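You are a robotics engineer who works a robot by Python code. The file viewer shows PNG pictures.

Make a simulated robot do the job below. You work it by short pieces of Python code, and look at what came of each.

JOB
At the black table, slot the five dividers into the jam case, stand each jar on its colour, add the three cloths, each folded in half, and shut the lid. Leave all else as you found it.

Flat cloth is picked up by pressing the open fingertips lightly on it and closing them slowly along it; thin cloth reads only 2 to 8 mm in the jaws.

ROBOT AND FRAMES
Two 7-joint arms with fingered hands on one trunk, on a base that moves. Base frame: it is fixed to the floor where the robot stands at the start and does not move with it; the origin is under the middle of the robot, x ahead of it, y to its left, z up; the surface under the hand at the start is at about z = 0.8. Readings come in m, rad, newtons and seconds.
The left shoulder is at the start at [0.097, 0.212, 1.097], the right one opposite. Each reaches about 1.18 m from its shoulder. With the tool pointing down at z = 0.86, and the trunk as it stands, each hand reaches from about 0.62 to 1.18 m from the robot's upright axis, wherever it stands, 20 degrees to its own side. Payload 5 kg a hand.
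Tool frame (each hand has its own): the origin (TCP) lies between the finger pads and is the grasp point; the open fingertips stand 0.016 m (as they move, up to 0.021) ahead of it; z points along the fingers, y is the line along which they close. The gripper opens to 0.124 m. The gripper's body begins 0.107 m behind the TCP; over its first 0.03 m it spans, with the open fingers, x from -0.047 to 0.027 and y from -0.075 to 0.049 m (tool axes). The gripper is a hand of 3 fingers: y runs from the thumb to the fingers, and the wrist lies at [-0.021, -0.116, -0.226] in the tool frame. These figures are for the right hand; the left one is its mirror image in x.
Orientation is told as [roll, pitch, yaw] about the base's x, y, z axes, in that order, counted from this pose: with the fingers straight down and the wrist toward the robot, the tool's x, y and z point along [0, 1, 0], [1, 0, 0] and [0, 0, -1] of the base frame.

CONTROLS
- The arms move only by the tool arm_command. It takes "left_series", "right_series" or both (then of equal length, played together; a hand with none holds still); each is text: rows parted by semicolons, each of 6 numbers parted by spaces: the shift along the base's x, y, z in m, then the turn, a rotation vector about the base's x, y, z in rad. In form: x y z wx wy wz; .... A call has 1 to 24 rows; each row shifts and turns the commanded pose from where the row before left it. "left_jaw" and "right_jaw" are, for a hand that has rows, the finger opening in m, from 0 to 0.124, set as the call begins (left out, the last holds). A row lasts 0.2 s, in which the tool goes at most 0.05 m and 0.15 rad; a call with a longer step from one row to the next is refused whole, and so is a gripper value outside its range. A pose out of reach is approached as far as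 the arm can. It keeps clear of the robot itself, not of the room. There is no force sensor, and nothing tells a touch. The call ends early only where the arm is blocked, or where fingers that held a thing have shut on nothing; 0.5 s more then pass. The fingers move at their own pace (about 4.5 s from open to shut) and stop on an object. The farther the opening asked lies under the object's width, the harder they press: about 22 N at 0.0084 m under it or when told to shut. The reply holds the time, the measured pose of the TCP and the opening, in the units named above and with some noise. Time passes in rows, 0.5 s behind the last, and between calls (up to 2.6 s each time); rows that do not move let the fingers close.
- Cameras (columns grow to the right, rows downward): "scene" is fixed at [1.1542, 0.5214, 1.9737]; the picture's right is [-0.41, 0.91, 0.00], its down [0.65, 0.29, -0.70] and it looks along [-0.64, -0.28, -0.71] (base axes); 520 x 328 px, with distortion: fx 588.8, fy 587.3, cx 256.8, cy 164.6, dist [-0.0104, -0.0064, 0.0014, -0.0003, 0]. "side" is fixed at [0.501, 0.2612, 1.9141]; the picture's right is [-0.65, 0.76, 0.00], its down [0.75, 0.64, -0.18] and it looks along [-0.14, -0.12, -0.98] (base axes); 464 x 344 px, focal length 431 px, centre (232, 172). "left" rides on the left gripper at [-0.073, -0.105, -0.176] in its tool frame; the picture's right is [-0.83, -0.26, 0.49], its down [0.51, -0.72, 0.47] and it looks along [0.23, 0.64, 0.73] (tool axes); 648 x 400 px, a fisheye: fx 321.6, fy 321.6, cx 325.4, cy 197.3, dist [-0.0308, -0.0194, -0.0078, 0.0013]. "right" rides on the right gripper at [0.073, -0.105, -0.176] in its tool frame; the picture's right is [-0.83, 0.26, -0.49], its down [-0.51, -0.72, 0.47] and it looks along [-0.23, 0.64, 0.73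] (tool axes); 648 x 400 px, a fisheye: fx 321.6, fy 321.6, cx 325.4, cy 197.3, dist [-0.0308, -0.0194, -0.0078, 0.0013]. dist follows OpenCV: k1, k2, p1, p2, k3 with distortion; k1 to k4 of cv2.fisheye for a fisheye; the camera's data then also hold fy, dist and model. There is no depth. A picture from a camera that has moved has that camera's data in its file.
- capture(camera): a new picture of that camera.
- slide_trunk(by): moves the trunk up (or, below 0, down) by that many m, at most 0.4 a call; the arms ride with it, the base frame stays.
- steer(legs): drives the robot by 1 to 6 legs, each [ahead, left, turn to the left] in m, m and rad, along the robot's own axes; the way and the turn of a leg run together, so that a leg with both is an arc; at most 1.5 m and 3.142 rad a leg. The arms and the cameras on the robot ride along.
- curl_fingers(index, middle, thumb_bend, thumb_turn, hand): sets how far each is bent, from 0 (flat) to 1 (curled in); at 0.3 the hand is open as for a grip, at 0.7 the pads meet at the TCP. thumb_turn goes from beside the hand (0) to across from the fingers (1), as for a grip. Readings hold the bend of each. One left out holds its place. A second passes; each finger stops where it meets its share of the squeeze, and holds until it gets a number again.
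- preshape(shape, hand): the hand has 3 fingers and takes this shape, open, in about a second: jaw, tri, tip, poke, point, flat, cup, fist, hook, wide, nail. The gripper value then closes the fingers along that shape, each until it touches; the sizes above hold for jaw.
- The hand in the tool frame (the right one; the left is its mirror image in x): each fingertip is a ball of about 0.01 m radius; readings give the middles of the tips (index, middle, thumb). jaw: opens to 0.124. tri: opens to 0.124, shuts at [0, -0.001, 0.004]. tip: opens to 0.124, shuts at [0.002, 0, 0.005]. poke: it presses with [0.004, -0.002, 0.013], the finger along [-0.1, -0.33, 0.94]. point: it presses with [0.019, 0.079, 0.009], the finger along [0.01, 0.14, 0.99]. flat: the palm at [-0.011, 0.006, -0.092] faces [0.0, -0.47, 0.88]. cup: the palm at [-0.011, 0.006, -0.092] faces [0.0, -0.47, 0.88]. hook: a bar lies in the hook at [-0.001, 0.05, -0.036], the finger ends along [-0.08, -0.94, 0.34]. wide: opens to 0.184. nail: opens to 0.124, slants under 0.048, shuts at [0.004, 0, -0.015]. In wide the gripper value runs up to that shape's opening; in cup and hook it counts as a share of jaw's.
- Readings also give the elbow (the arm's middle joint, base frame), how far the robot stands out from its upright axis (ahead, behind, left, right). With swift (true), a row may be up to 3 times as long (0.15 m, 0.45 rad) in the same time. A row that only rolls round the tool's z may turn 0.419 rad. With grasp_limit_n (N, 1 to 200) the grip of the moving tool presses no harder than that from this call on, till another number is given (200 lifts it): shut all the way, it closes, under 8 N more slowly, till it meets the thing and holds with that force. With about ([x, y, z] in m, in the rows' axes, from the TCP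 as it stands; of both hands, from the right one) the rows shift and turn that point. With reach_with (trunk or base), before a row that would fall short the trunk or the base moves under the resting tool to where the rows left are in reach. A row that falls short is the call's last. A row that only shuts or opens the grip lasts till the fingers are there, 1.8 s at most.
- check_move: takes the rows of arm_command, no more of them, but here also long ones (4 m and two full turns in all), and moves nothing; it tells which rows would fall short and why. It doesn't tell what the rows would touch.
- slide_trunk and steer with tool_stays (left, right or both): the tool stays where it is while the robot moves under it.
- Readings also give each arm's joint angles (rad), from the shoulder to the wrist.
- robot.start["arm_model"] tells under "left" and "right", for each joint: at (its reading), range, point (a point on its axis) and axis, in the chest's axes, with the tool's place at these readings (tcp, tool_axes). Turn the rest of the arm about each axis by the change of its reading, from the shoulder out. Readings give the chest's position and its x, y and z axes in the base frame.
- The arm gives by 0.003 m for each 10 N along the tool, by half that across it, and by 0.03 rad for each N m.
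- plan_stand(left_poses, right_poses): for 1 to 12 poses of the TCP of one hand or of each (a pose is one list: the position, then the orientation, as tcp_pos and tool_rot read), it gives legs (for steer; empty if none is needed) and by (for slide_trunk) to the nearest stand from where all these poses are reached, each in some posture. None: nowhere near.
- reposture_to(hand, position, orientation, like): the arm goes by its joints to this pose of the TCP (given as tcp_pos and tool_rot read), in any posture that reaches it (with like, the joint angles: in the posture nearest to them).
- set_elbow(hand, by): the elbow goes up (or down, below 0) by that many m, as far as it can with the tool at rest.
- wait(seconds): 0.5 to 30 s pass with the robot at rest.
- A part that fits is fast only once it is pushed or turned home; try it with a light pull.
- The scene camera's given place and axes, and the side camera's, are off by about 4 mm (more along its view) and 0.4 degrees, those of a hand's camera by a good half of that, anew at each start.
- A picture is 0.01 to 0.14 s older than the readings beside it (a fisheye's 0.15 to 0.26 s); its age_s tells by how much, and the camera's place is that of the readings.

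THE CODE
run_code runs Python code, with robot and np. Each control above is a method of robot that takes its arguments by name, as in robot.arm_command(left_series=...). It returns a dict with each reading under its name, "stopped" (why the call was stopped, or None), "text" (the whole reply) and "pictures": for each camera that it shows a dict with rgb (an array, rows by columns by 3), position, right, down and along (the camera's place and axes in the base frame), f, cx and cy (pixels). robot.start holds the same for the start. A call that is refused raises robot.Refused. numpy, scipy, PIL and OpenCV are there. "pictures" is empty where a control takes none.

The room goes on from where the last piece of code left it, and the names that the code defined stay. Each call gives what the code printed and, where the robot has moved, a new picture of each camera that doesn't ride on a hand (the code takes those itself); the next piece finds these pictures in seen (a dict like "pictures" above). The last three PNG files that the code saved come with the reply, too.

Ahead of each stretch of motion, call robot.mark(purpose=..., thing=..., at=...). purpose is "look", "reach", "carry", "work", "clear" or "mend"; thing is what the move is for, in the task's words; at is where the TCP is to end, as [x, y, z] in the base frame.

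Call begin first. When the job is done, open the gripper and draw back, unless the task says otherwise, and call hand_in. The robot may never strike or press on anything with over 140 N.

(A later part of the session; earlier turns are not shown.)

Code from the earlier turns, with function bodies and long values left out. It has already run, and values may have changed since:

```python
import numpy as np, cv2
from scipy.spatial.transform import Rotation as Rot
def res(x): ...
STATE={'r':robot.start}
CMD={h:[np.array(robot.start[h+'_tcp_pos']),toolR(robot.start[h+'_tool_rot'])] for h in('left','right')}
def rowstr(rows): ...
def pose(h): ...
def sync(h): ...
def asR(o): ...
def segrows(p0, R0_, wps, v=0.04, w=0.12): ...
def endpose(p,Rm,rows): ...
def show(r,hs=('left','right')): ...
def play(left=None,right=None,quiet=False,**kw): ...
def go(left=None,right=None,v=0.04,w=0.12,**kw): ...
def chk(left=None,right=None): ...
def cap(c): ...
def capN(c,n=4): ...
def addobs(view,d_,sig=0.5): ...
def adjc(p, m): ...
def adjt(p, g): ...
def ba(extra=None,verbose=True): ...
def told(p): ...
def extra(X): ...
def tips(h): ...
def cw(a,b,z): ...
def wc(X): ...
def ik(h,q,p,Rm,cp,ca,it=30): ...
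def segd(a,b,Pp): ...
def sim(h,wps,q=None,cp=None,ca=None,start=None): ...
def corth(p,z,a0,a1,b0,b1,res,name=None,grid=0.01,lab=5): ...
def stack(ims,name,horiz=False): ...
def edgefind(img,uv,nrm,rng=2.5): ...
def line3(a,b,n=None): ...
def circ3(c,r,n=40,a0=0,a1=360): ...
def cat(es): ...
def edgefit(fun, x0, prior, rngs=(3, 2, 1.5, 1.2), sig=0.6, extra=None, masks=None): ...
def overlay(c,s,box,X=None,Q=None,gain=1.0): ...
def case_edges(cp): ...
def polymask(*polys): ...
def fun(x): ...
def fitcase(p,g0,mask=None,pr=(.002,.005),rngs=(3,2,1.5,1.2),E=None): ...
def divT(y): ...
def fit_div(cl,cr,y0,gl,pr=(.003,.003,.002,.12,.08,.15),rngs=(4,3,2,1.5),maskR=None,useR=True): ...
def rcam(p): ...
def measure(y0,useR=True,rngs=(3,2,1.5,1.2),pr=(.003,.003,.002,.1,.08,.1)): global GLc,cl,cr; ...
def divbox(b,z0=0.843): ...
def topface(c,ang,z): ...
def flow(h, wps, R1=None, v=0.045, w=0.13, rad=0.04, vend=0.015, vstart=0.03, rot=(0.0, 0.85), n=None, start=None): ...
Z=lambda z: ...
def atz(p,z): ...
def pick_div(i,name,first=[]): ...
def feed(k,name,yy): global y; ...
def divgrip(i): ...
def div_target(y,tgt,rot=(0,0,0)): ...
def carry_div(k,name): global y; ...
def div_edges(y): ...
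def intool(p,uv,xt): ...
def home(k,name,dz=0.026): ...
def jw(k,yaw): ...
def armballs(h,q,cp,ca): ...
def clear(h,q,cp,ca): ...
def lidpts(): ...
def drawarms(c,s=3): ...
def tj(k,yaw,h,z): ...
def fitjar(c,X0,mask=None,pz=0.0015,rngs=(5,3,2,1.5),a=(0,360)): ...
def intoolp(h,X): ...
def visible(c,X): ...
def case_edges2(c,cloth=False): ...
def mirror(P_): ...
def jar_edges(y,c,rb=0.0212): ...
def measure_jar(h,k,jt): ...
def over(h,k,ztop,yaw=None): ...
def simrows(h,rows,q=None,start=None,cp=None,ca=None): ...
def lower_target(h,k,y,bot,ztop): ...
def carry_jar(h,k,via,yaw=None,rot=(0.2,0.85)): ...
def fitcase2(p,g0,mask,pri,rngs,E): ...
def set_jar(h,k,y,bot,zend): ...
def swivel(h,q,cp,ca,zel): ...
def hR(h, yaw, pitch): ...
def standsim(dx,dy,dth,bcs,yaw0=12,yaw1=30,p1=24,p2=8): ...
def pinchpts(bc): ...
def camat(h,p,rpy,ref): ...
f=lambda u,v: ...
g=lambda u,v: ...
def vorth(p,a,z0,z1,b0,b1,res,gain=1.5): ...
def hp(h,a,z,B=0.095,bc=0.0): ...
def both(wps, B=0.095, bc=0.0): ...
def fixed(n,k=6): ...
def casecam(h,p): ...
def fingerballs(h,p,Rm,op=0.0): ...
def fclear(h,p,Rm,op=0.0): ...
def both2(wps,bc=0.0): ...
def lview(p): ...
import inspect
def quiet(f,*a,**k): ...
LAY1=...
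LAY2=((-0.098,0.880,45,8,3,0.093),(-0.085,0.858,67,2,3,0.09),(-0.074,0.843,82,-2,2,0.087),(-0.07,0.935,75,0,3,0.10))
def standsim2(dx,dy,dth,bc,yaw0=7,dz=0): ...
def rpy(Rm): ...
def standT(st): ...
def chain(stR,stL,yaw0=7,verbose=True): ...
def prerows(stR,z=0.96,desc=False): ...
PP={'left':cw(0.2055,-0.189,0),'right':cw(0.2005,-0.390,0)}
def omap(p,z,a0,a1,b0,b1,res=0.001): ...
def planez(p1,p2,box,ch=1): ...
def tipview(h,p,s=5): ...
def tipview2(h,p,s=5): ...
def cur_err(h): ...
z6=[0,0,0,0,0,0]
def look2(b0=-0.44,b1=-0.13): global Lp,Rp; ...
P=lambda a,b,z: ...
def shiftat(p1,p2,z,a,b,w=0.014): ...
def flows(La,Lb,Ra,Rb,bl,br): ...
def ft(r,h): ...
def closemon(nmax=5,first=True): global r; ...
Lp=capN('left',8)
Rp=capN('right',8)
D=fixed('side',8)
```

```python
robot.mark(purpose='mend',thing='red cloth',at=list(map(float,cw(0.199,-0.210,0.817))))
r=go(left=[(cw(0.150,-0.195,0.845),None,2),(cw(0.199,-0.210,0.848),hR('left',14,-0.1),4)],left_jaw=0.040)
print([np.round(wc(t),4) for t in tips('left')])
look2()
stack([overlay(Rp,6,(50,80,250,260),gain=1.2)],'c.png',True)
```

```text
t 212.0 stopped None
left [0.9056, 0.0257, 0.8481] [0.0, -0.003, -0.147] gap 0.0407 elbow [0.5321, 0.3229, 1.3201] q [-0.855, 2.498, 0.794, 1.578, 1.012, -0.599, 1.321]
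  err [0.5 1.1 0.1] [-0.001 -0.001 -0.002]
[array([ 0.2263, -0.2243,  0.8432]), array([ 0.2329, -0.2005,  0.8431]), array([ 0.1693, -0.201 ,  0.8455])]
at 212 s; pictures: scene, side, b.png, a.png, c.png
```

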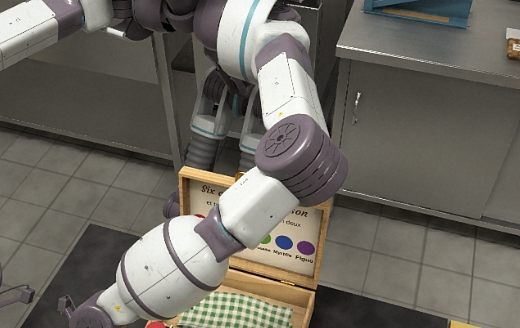

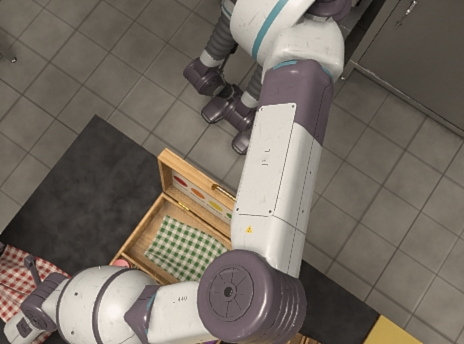

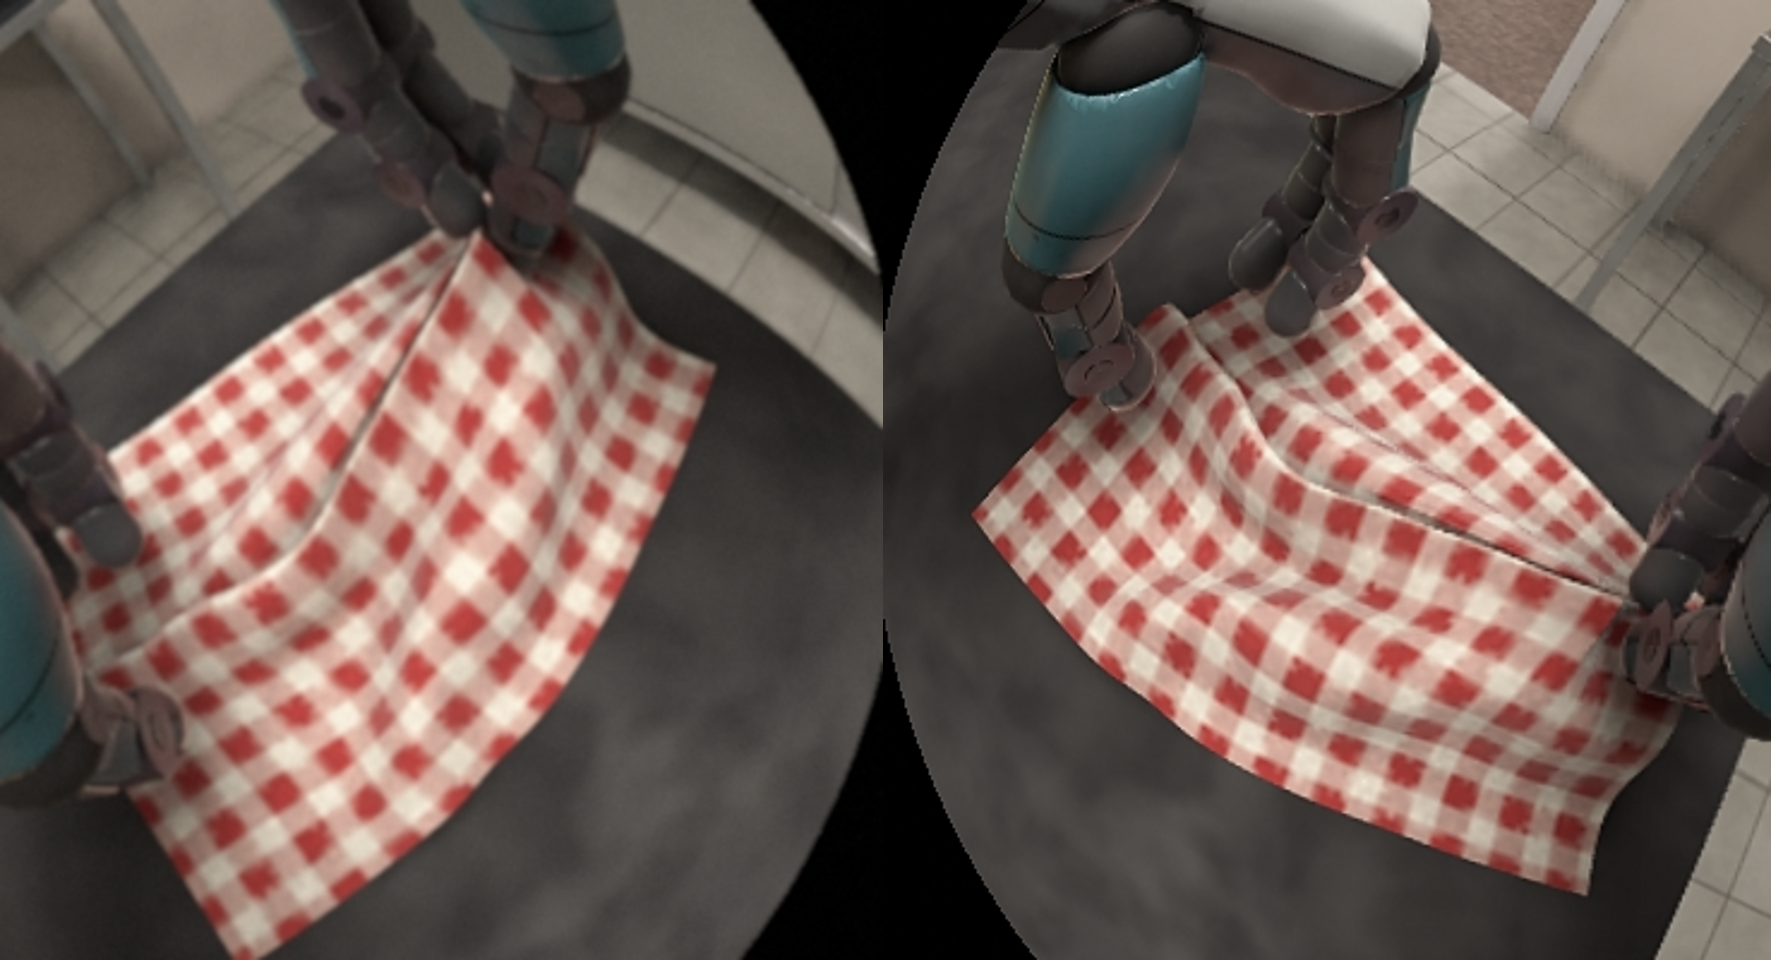

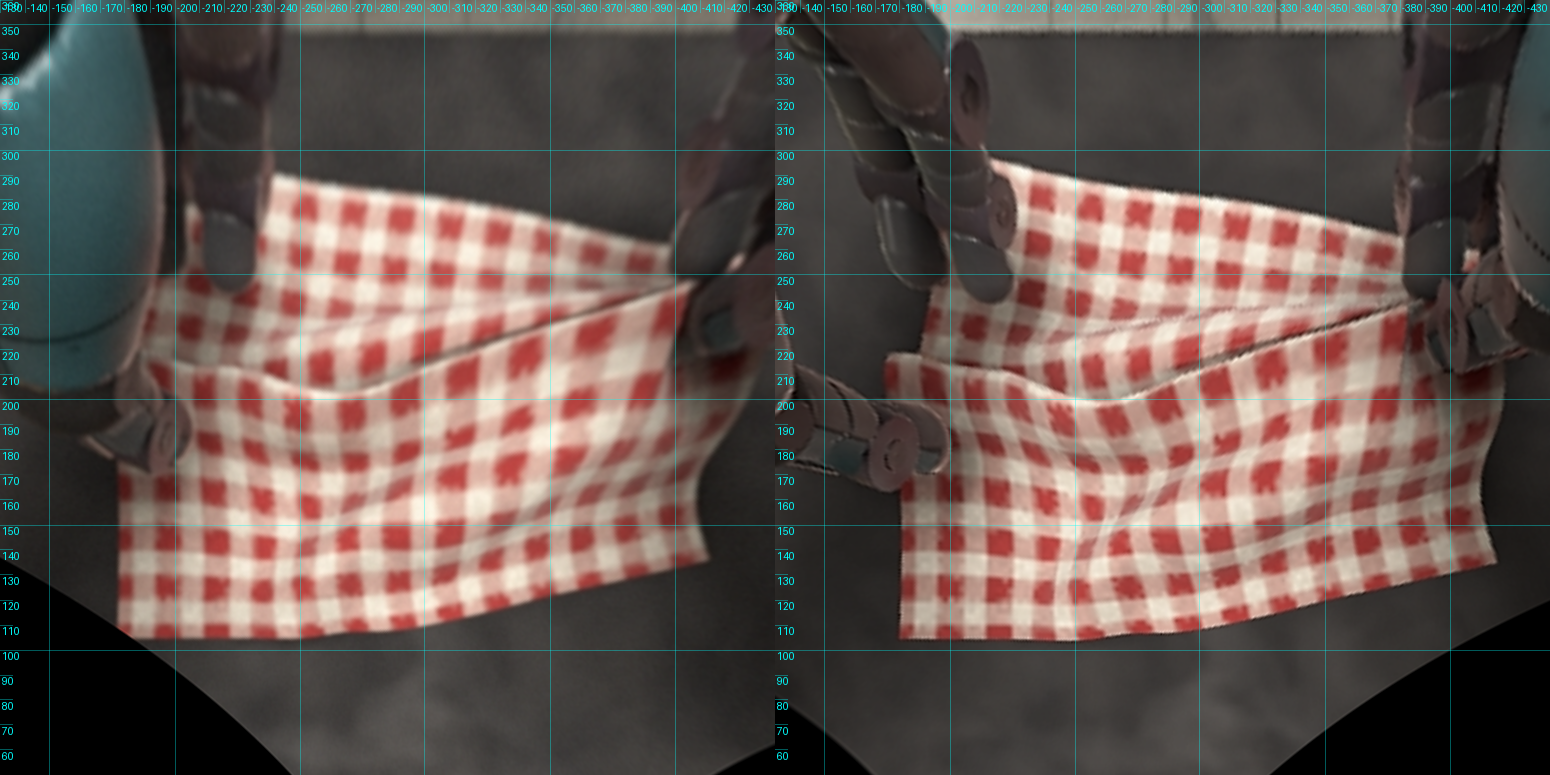

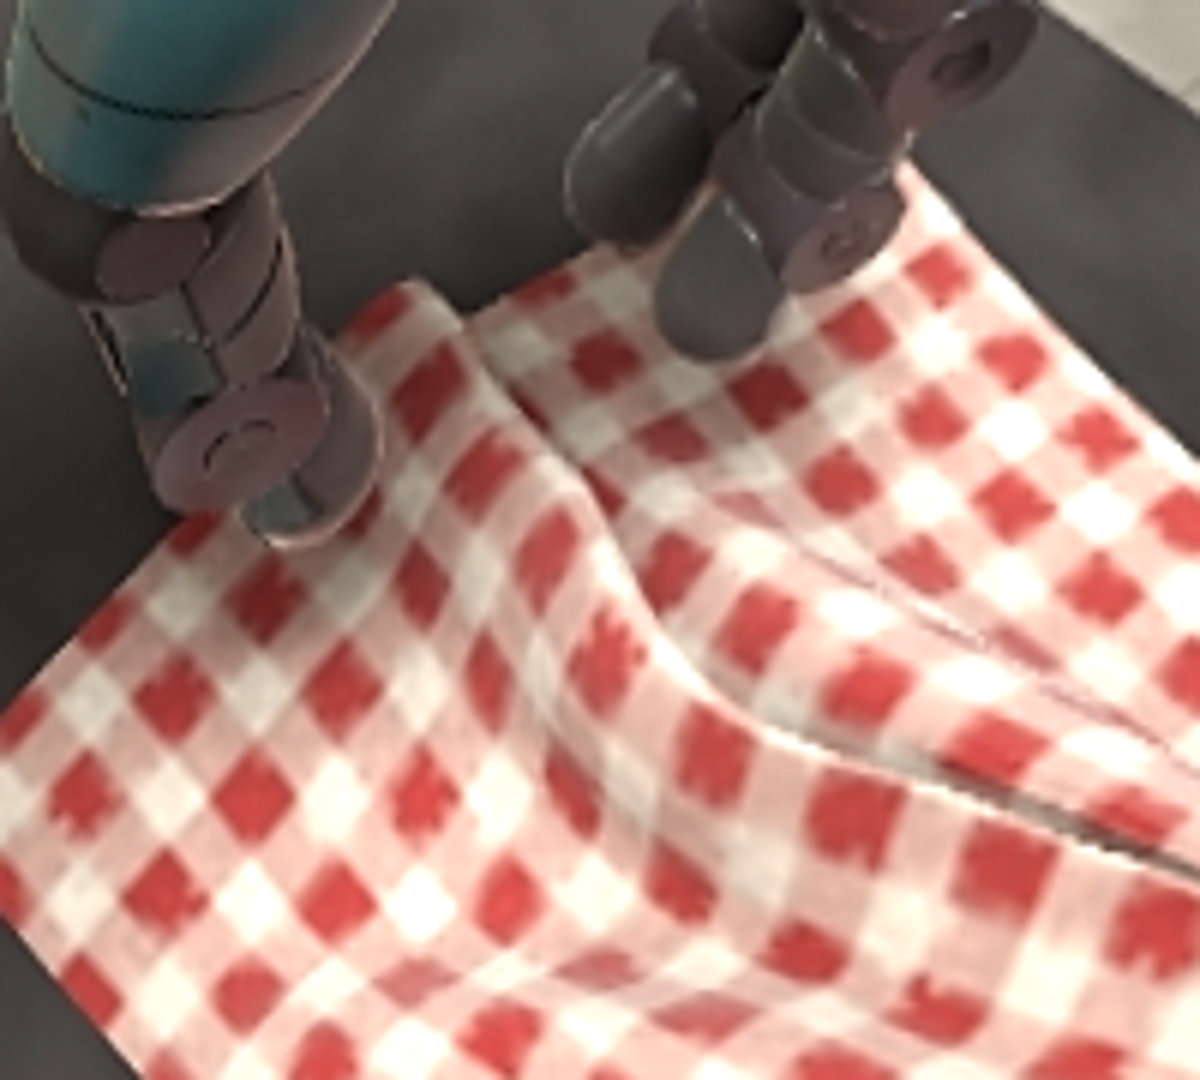

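```python
tl=cw(0.1985,-0.211,0.8174)
robot.mark(purpose='reach',thing='red cloth',at=list(map(float,tl)))
r=go(left=[(atz(tl,0.826),None,2),(tl,None,2)])
r=play(left=[z6],left_jaw=0.0,grasp_limit_n=14)
for h in ['left']: print(h,np.round(wc(pose(h)[0]),4),ft(r,h).tolist(),r[h+'_bend'])
look2()
stack([overlay(Rp,6,(50,80,250,260),gain=1.2)],'c.png',True)
```

```text
t 213.1 stopped None
left [0.9059, 0.0236, 0.8193] [0.002, -0.005, -0.147] gap 0.0407 elbow [0.538, 0.317, 1.301] q [-0.906, 2.51, 0.801, 1.552, 0.953, -0.586, 1.367]
  err [1.2 0.  1.9] [ 0.001 -0.004 -0.002]
t 215.8 stopped None
left [0.905, 0.0235, 0.8192] [0.0, -0.002, -0.145] gap 0.0 elbow [0.538, 0.317, 1.301] q [-0.906, 2.51, 0.799, 1.552, 0.962, -0.585, 1.361]
  err [ 0.3 -0.1  1.8] [-0. -0. -0.]
left [ 0.1988 -0.2111  0.8192] [[-0.0095, 0.0022, 0.0042], [0.0154, 0.0014, 0.0037], [0.0006, -0.0162, 0.0026]] [0.71, 0.72, 0.65, 1.0]
at 216 s; pictures: scene, side, b.png, a.png, c.png
```

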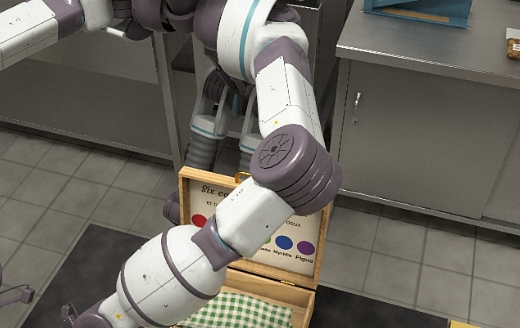

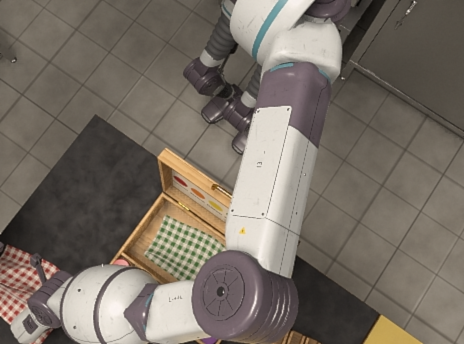

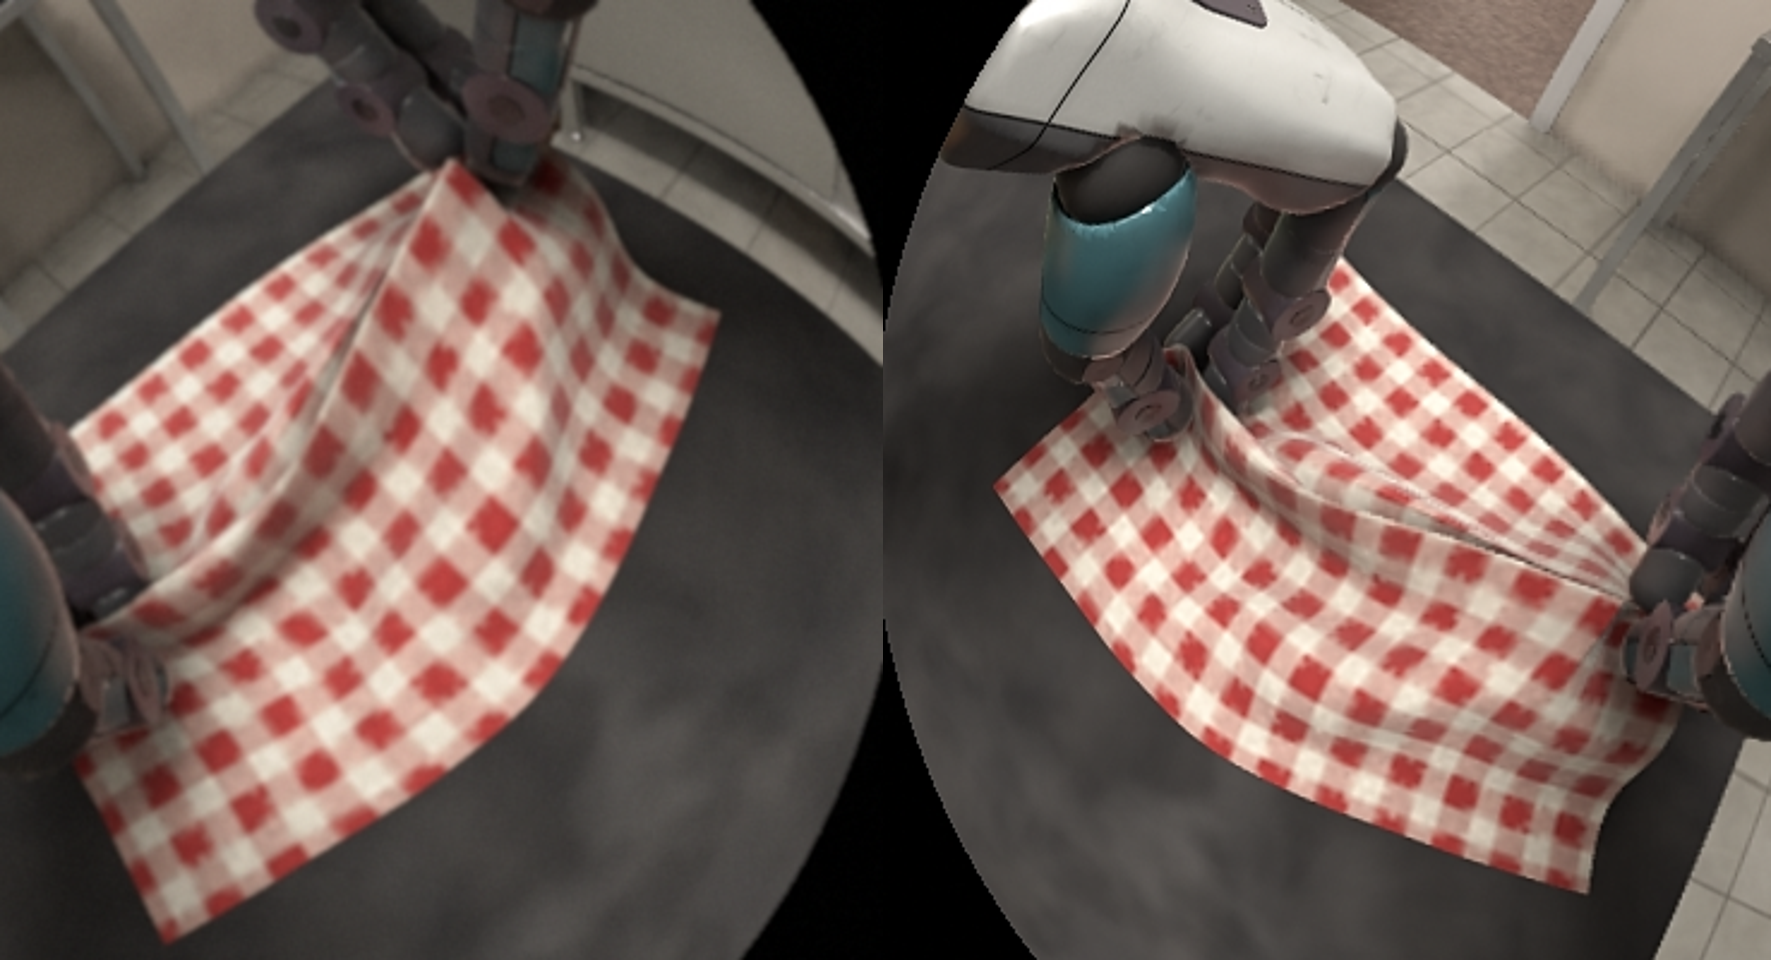

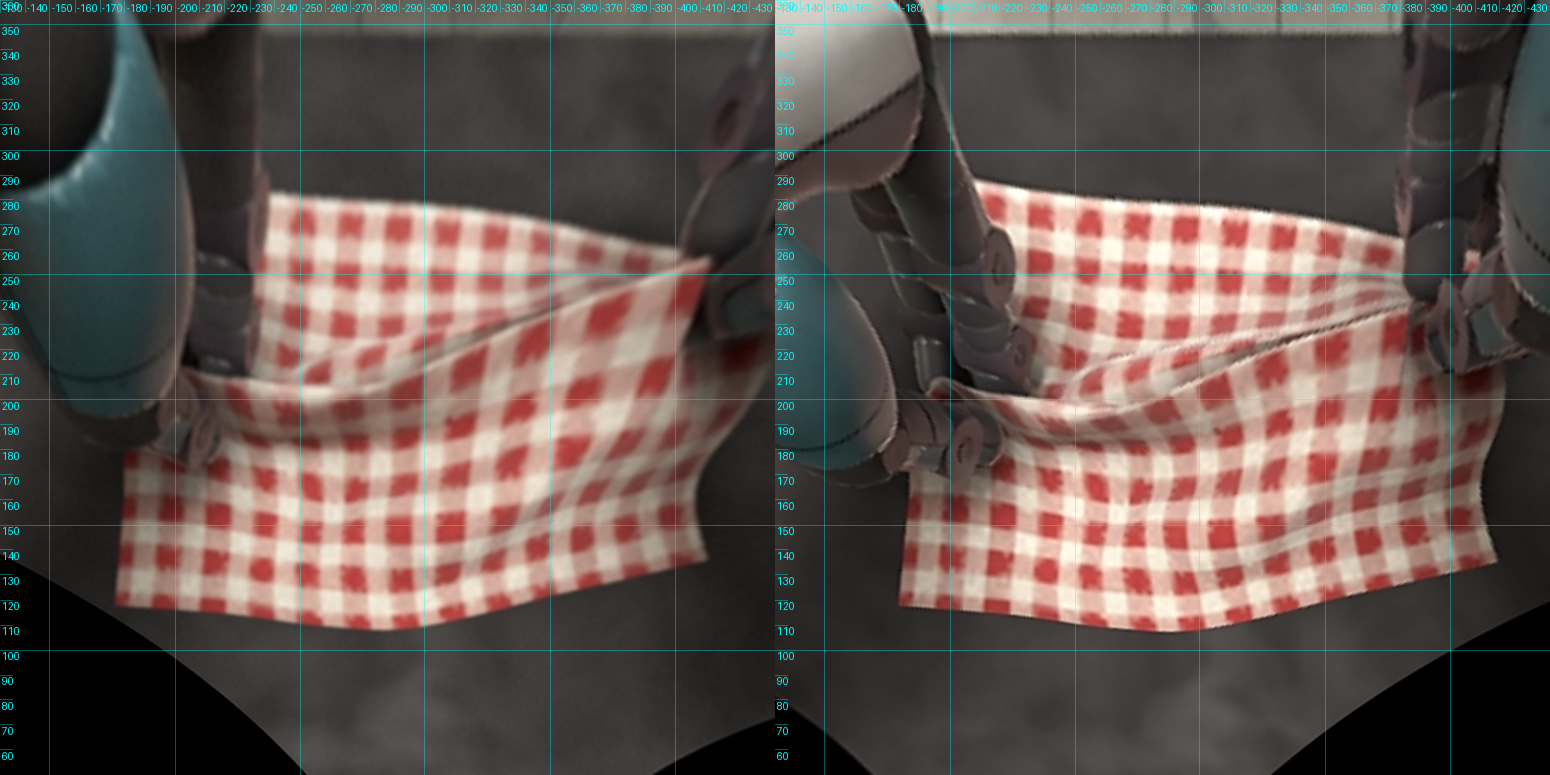

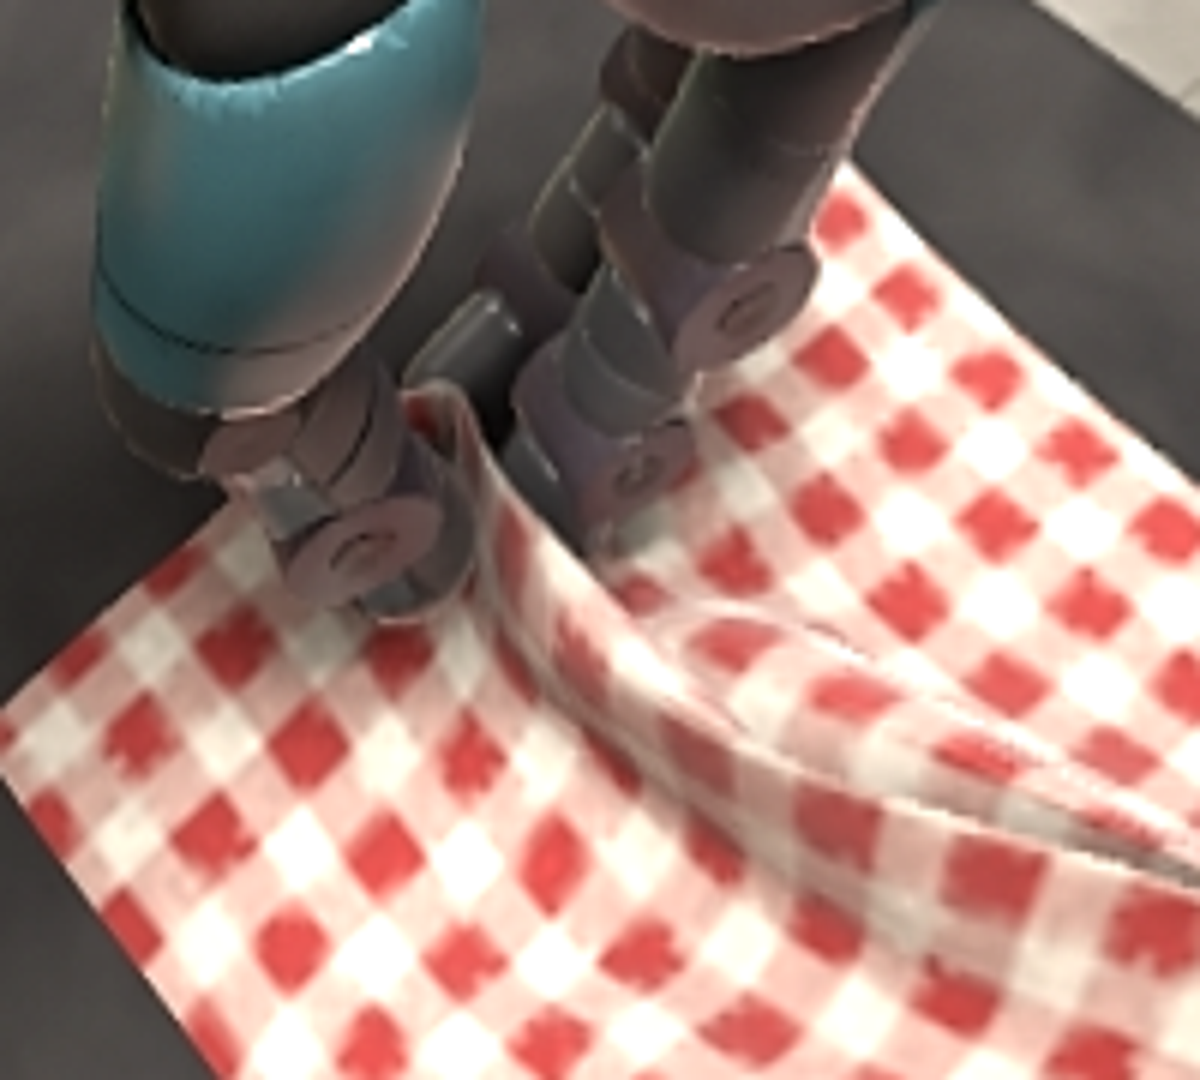

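```python
robot.mark(purpose='work',thing='red cloth (fold)',at=list(map(float,hp('left',0.2,1.05,0.092,-0.296))))
r=go(left=[(atz(CMD['left'][0],0.83),None,2),(cw(0.2,-0.206,0.865),None,2),(cw(0.2,-0.203,0.91),hR('left',12,0),2),(cw(0.2,-0.202,0.965),None,2)],
     right=[(CMD['right'][0],None,4),(cw(0.202,-0.387,0.905),hR('right',9,0),2),(cw(0.202,-0.388,0.96),None,2)])
for h in PP: print(h,np.round(wc(pose(h)[0]),4),ft(r,h).tolist(),r[h+'_bend'])
Lp=capN('left',6);Rp=capN('right',6)
stack([overlay(Lp,2.4,(280,0,648,400)),overlay(Rp,2.4,(0,0,370,400))],'b.png',True)
```

```text
t 218.6 stopped None
left [0.905, 0.033, 0.9652] [0.0, 0.002, -0.11] gap 0.0 elbow [0.503, 0.351, 1.3681] q [-0.71, 2.426, 0.873, 1.646, 1.21, -0.744, 1.15]
right [0.9252, -0.1514, 0.9609] [0.0, 0.0, 0.255] gap 0.0 elbow [0.5171, -0.5031, 1.3039] q [2.199, 0.349, -1.957, 1.375, 1.286, -0.796, 0.88]
  err [-0.3  0.3  0.2] [ 0.     0.002 -0.   ]
  err [-0.5  0.8  0.9] [-0.     0.    -0.002]
left [ 0.1998 -0.2016  0.9652] [[-0.0073, 0.0024, 0.0035], [0.0161, -0.0012, 0.0032], [0.0002, -0.0166, 0.0022]] [0.71, 0.72, 0.66, 1.0]
right [ 0.2015 -0.3871  0.9609] [[0.0079, 0.0115, 0.0032], [-0.0151, 0.004, 0.0061], [0.0021, -0.0081, 0.0026]] [0.7, 0.71, 0.71, 1.0]
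at 219 s; pictures: scene, side, b.png
```

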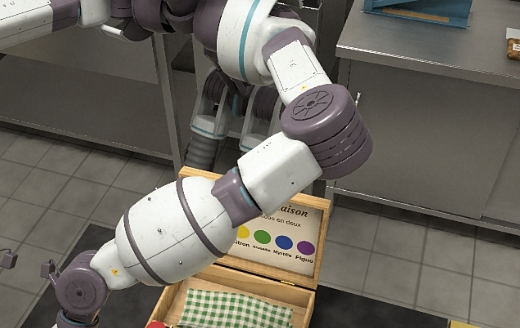

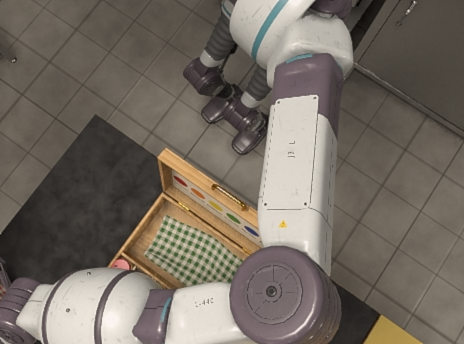

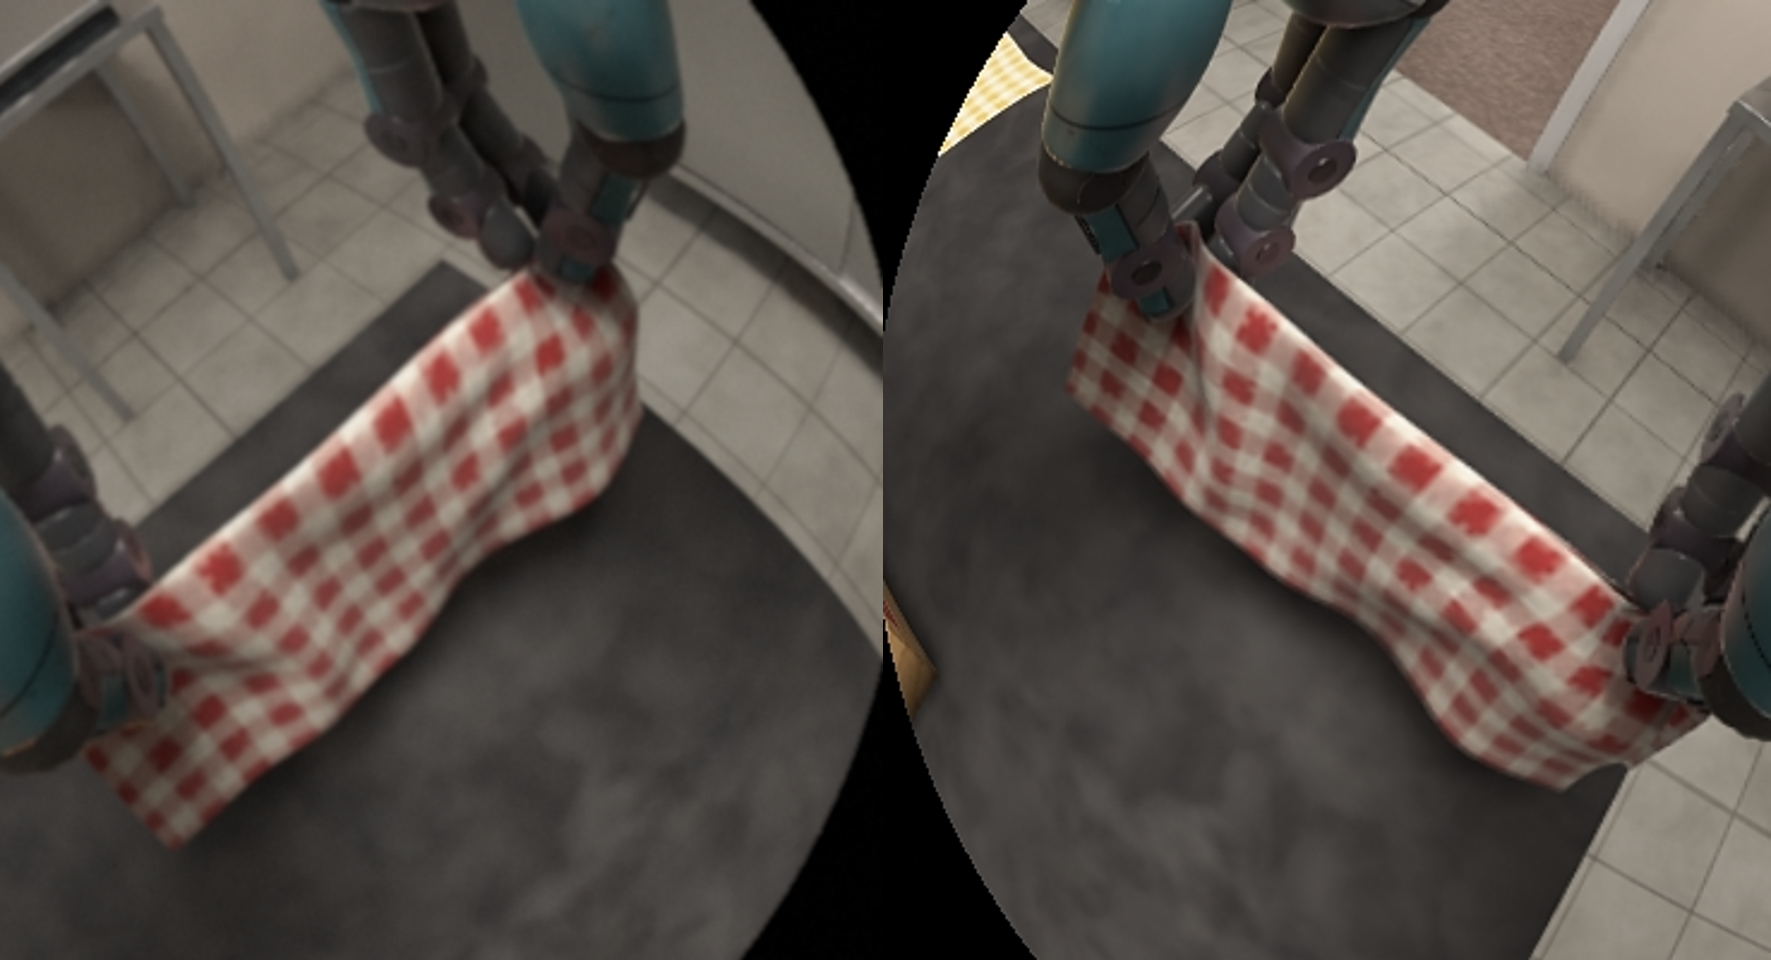

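```python
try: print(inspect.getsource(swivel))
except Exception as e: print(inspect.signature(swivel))
r=STATE['r']; B0=np.array(r['robot x, y, heading']); cp=np.array(r['chest position']); ca=np.array(r['chest axes'])
def rel(stW):
    # transform that takes things riding on the robot from the present stand to world stand stW
    Rz=Rot.from_rotvec([0,0,stW[2]-B0[2]]).as_matrix(); t=np.array([stW[0],stW[1],0])-Rz@np.array([B0[0],B0[1],0]); return Rz,t
def chain2(stL,hs=('left','right'),qs=None):
    print('CHAIN',stL); Rz,t=rel(stL)
    for h in hs:
        q=r[h+'_joint angles']; stt=tuple(CMD[h])
        def run(nm,w,Rz,t):
            nonlocal q,stt
            rows=segrows(*stt,w); print(' ',nm,end=' '); _,q=simrows(h,rows,q,stt,Rz@cp+t,(Rz@ca.T).T); stt=endpose(*stt,rows)
        run('lift',[(atz(stt[0],1.045),None)],np.eye(3),np.zeros(3))
        stt=(Rz@stt[0]+t,Rz@stt[1]); print('   after steer',np.round(wc(stt[0]),3))
        for k in range(2):
            run('lay ',[(hp(h,a,z),hR(h,yw,pt)) for a,z,yw,pt,n in LAY1[:1]]+[(hp(h,a,z),hR(h,yw,pt),n) for a,z,yw,pt,n in LAY1[1:]],Rz,t)
            run('end ',[(hp(h,a,z,B),hR(h,yw,pt),n) for a,z,yw,pt,n,B in LAY2],Rz,t)
            if k==0:
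                run('pick',[(hp(h,-0.02,0.975,0.1,0.03),hR(h,60,0)),(hp(h,0.2,0.95,0.097,0.292),hR(h,7,0)),(hp(h,0.2,0.815,0.097,0.292),None)],Rz,t)
                run('lift',[(hp(h,0.2,1.05,0.095,0.292),None)],Rz,t)
for st in((0.03,0.12,0.0),(0.02,0.10,0.08),(0.02,0.15,0.03),(0.0,0.07,0.15)): chain2(st)
```

```text
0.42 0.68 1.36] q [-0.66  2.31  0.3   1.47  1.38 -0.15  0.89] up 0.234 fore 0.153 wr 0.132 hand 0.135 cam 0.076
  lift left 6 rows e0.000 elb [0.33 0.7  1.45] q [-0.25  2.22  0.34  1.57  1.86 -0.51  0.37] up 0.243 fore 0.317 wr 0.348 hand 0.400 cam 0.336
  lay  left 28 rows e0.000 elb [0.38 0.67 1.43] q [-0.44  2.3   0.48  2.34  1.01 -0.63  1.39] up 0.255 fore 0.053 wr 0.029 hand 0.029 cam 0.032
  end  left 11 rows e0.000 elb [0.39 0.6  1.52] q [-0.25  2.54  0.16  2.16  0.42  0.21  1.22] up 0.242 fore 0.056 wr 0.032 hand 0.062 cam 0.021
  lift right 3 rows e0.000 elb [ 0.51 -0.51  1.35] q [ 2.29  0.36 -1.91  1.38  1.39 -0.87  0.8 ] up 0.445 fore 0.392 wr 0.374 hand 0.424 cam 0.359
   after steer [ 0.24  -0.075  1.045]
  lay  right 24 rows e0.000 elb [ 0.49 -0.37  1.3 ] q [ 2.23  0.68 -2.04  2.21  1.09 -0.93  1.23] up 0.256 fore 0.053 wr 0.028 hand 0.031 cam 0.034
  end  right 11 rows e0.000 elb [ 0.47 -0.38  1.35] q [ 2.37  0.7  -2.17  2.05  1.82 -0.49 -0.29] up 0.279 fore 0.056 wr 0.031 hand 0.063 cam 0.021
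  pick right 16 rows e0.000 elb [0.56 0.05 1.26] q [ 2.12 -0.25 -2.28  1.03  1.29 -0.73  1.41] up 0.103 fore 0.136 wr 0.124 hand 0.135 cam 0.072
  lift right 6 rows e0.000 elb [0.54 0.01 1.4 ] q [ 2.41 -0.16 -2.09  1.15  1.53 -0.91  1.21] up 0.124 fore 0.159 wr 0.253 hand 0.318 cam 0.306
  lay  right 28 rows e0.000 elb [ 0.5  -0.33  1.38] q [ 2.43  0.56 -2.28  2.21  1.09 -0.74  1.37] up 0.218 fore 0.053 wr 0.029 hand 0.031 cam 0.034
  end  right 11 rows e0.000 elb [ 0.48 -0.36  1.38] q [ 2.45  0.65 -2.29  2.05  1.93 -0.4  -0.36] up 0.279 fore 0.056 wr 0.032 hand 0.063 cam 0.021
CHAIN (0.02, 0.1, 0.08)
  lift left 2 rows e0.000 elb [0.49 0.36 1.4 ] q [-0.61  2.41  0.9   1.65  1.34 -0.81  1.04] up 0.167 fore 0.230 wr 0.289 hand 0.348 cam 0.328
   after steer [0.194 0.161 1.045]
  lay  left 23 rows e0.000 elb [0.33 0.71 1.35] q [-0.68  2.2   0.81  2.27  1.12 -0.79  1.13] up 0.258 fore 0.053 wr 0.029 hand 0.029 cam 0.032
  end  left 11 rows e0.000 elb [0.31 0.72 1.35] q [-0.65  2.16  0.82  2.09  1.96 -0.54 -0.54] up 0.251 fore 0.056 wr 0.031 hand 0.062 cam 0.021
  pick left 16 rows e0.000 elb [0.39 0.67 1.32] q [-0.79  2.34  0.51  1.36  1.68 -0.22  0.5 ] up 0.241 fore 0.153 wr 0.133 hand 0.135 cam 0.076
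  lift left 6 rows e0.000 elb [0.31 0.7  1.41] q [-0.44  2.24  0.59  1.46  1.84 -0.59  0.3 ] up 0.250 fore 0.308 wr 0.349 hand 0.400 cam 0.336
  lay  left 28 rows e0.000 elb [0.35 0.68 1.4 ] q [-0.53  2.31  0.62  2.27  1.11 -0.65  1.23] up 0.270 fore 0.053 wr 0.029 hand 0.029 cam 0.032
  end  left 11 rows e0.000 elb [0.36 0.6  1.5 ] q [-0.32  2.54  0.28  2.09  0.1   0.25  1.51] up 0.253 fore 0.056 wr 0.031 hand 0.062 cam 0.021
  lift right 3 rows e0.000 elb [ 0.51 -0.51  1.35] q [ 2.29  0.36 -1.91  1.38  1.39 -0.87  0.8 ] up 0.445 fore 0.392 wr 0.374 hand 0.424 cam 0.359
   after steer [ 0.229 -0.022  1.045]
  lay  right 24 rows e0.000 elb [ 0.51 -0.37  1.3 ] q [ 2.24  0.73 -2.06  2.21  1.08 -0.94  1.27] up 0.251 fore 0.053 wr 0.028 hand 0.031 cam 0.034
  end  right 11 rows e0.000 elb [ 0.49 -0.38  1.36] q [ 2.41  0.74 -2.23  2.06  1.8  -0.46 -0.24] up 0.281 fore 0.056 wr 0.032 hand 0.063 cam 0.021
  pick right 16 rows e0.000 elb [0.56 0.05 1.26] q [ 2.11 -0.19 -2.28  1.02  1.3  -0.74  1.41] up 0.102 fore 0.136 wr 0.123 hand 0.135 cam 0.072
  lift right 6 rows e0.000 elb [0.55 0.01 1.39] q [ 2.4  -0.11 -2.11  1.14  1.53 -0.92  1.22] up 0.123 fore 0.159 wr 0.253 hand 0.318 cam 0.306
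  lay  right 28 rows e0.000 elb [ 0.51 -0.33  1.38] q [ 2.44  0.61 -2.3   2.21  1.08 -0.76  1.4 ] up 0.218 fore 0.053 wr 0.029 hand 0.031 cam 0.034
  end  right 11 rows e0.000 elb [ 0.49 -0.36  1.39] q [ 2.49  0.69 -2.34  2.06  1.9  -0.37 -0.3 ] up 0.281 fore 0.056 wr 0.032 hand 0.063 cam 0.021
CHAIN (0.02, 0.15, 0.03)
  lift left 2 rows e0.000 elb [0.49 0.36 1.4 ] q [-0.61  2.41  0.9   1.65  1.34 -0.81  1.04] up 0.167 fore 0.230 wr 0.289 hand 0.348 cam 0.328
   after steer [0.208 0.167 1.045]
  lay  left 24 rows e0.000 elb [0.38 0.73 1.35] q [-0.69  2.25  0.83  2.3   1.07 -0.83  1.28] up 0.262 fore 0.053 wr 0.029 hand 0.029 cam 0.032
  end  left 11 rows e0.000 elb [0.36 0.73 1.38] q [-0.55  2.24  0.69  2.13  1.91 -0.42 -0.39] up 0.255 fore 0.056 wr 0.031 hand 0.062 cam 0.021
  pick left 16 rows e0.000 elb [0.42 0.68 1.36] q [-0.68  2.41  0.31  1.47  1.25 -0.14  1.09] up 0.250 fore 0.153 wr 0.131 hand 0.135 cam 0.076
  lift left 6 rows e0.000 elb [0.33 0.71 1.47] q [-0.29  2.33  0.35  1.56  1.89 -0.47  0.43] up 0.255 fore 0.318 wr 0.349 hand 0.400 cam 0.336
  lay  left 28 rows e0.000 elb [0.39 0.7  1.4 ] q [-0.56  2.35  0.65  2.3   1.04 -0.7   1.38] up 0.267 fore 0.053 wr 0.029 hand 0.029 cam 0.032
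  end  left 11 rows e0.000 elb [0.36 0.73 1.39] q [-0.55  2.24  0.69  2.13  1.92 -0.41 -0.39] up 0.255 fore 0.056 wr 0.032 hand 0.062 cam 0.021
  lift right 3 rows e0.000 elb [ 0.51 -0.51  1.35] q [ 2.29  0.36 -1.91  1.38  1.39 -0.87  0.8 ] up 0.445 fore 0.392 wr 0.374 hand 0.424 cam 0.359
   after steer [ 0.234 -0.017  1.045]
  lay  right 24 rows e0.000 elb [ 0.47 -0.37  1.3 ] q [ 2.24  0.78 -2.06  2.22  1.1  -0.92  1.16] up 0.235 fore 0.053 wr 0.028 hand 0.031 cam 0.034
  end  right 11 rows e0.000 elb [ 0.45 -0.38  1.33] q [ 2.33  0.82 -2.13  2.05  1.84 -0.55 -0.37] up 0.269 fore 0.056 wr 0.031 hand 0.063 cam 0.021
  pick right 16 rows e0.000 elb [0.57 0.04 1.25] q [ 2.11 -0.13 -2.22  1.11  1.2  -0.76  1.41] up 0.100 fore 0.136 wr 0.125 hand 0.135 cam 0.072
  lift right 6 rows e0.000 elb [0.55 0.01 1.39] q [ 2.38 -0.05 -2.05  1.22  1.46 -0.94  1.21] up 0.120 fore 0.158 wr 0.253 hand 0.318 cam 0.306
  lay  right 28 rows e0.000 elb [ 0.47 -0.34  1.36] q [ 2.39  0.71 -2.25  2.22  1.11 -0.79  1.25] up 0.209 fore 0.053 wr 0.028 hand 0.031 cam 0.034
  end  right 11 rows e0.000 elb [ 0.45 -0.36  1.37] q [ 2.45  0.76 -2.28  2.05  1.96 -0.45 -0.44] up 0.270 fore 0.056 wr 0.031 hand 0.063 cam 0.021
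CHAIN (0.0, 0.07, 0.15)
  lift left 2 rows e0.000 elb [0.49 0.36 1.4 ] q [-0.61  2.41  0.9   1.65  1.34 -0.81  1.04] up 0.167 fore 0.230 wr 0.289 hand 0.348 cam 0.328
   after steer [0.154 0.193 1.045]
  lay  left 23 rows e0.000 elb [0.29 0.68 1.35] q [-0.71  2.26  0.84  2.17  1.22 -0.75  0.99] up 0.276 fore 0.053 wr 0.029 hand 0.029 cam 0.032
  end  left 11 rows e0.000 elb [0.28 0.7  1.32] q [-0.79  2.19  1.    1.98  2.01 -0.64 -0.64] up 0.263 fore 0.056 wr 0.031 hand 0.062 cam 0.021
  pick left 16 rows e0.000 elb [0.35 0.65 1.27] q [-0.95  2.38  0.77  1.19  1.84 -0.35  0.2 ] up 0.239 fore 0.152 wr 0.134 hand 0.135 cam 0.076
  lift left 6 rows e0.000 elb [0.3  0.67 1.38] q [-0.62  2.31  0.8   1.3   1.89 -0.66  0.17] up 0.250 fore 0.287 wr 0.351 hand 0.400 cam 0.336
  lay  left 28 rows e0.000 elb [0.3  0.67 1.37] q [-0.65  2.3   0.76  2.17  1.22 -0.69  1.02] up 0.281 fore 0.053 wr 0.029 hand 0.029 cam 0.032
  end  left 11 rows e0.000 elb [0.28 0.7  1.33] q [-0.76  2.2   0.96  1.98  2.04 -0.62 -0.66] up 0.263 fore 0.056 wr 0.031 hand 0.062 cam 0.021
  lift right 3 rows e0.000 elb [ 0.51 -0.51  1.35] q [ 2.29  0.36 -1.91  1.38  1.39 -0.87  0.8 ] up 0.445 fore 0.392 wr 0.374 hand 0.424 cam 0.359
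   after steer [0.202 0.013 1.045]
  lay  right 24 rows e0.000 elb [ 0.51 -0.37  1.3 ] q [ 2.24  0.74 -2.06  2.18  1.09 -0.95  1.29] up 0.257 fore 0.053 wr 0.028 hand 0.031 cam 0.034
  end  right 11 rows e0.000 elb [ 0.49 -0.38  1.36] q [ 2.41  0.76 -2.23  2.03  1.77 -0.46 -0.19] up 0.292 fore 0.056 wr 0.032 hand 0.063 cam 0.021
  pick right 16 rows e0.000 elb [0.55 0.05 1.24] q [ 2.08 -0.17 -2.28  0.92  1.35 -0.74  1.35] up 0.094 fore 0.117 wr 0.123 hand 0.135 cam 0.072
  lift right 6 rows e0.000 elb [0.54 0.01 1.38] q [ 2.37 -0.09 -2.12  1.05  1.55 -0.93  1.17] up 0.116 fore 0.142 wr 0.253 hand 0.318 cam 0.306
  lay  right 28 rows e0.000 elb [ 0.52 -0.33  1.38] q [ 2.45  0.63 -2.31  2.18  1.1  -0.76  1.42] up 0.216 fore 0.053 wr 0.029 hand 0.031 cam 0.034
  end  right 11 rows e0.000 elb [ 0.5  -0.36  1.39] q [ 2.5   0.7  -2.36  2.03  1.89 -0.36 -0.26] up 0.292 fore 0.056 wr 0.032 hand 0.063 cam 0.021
at 219 s; pictures: none, as the robot has not moved
```

```python
robot.mark(purpose='carry',thing='red cloth',at=list(map(float,hp('left',0.2,0.965,0.092,0.07))))
r=robot.steer(legs=[[-0.022,0.256,0.128]]); STATE['r']=r; sync('left'); sync('right'); show(r); print(r['robot x, y, heading'],r['chest position'])
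for h in('left','right'): print(h,np.round(wc(pose(h)[0]),4))
Lp=capN('left',6);Rp=capN('right',6)
stack([overlay(Lp,1.6,(0,0,648,400)),overlay(Rp,1.6,(0,0,648,400))],'b.png')
```

```text
t 222.1 stopped None
left [0.8687, 0.3963, 0.9646] [-0.002, 0.002, 0.011] gap 0.0 elbow [0.4309, 0.663, 1.368] q [-0.71, 2.426, 0.873, 1.646, 1.21, -0.744, 1.15]
right [0.9109, 0.2149, 0.9603] [0.0, 0.0, 0.377] gap 0.0 elbow [0.5481, -0.184, 1.3041] q [2.199, 0.351, -1.957, 1.379, 1.285, -0.796, 0.881]
[0.0108, 0.1464, 0.023] [0.0657, 0.1507, 1.253]
left [0.1997 0.1635 0.9646]
right [ 0.2237 -0.0212  0.9603]
at 222 s; pictures: scene, side, b.png
```

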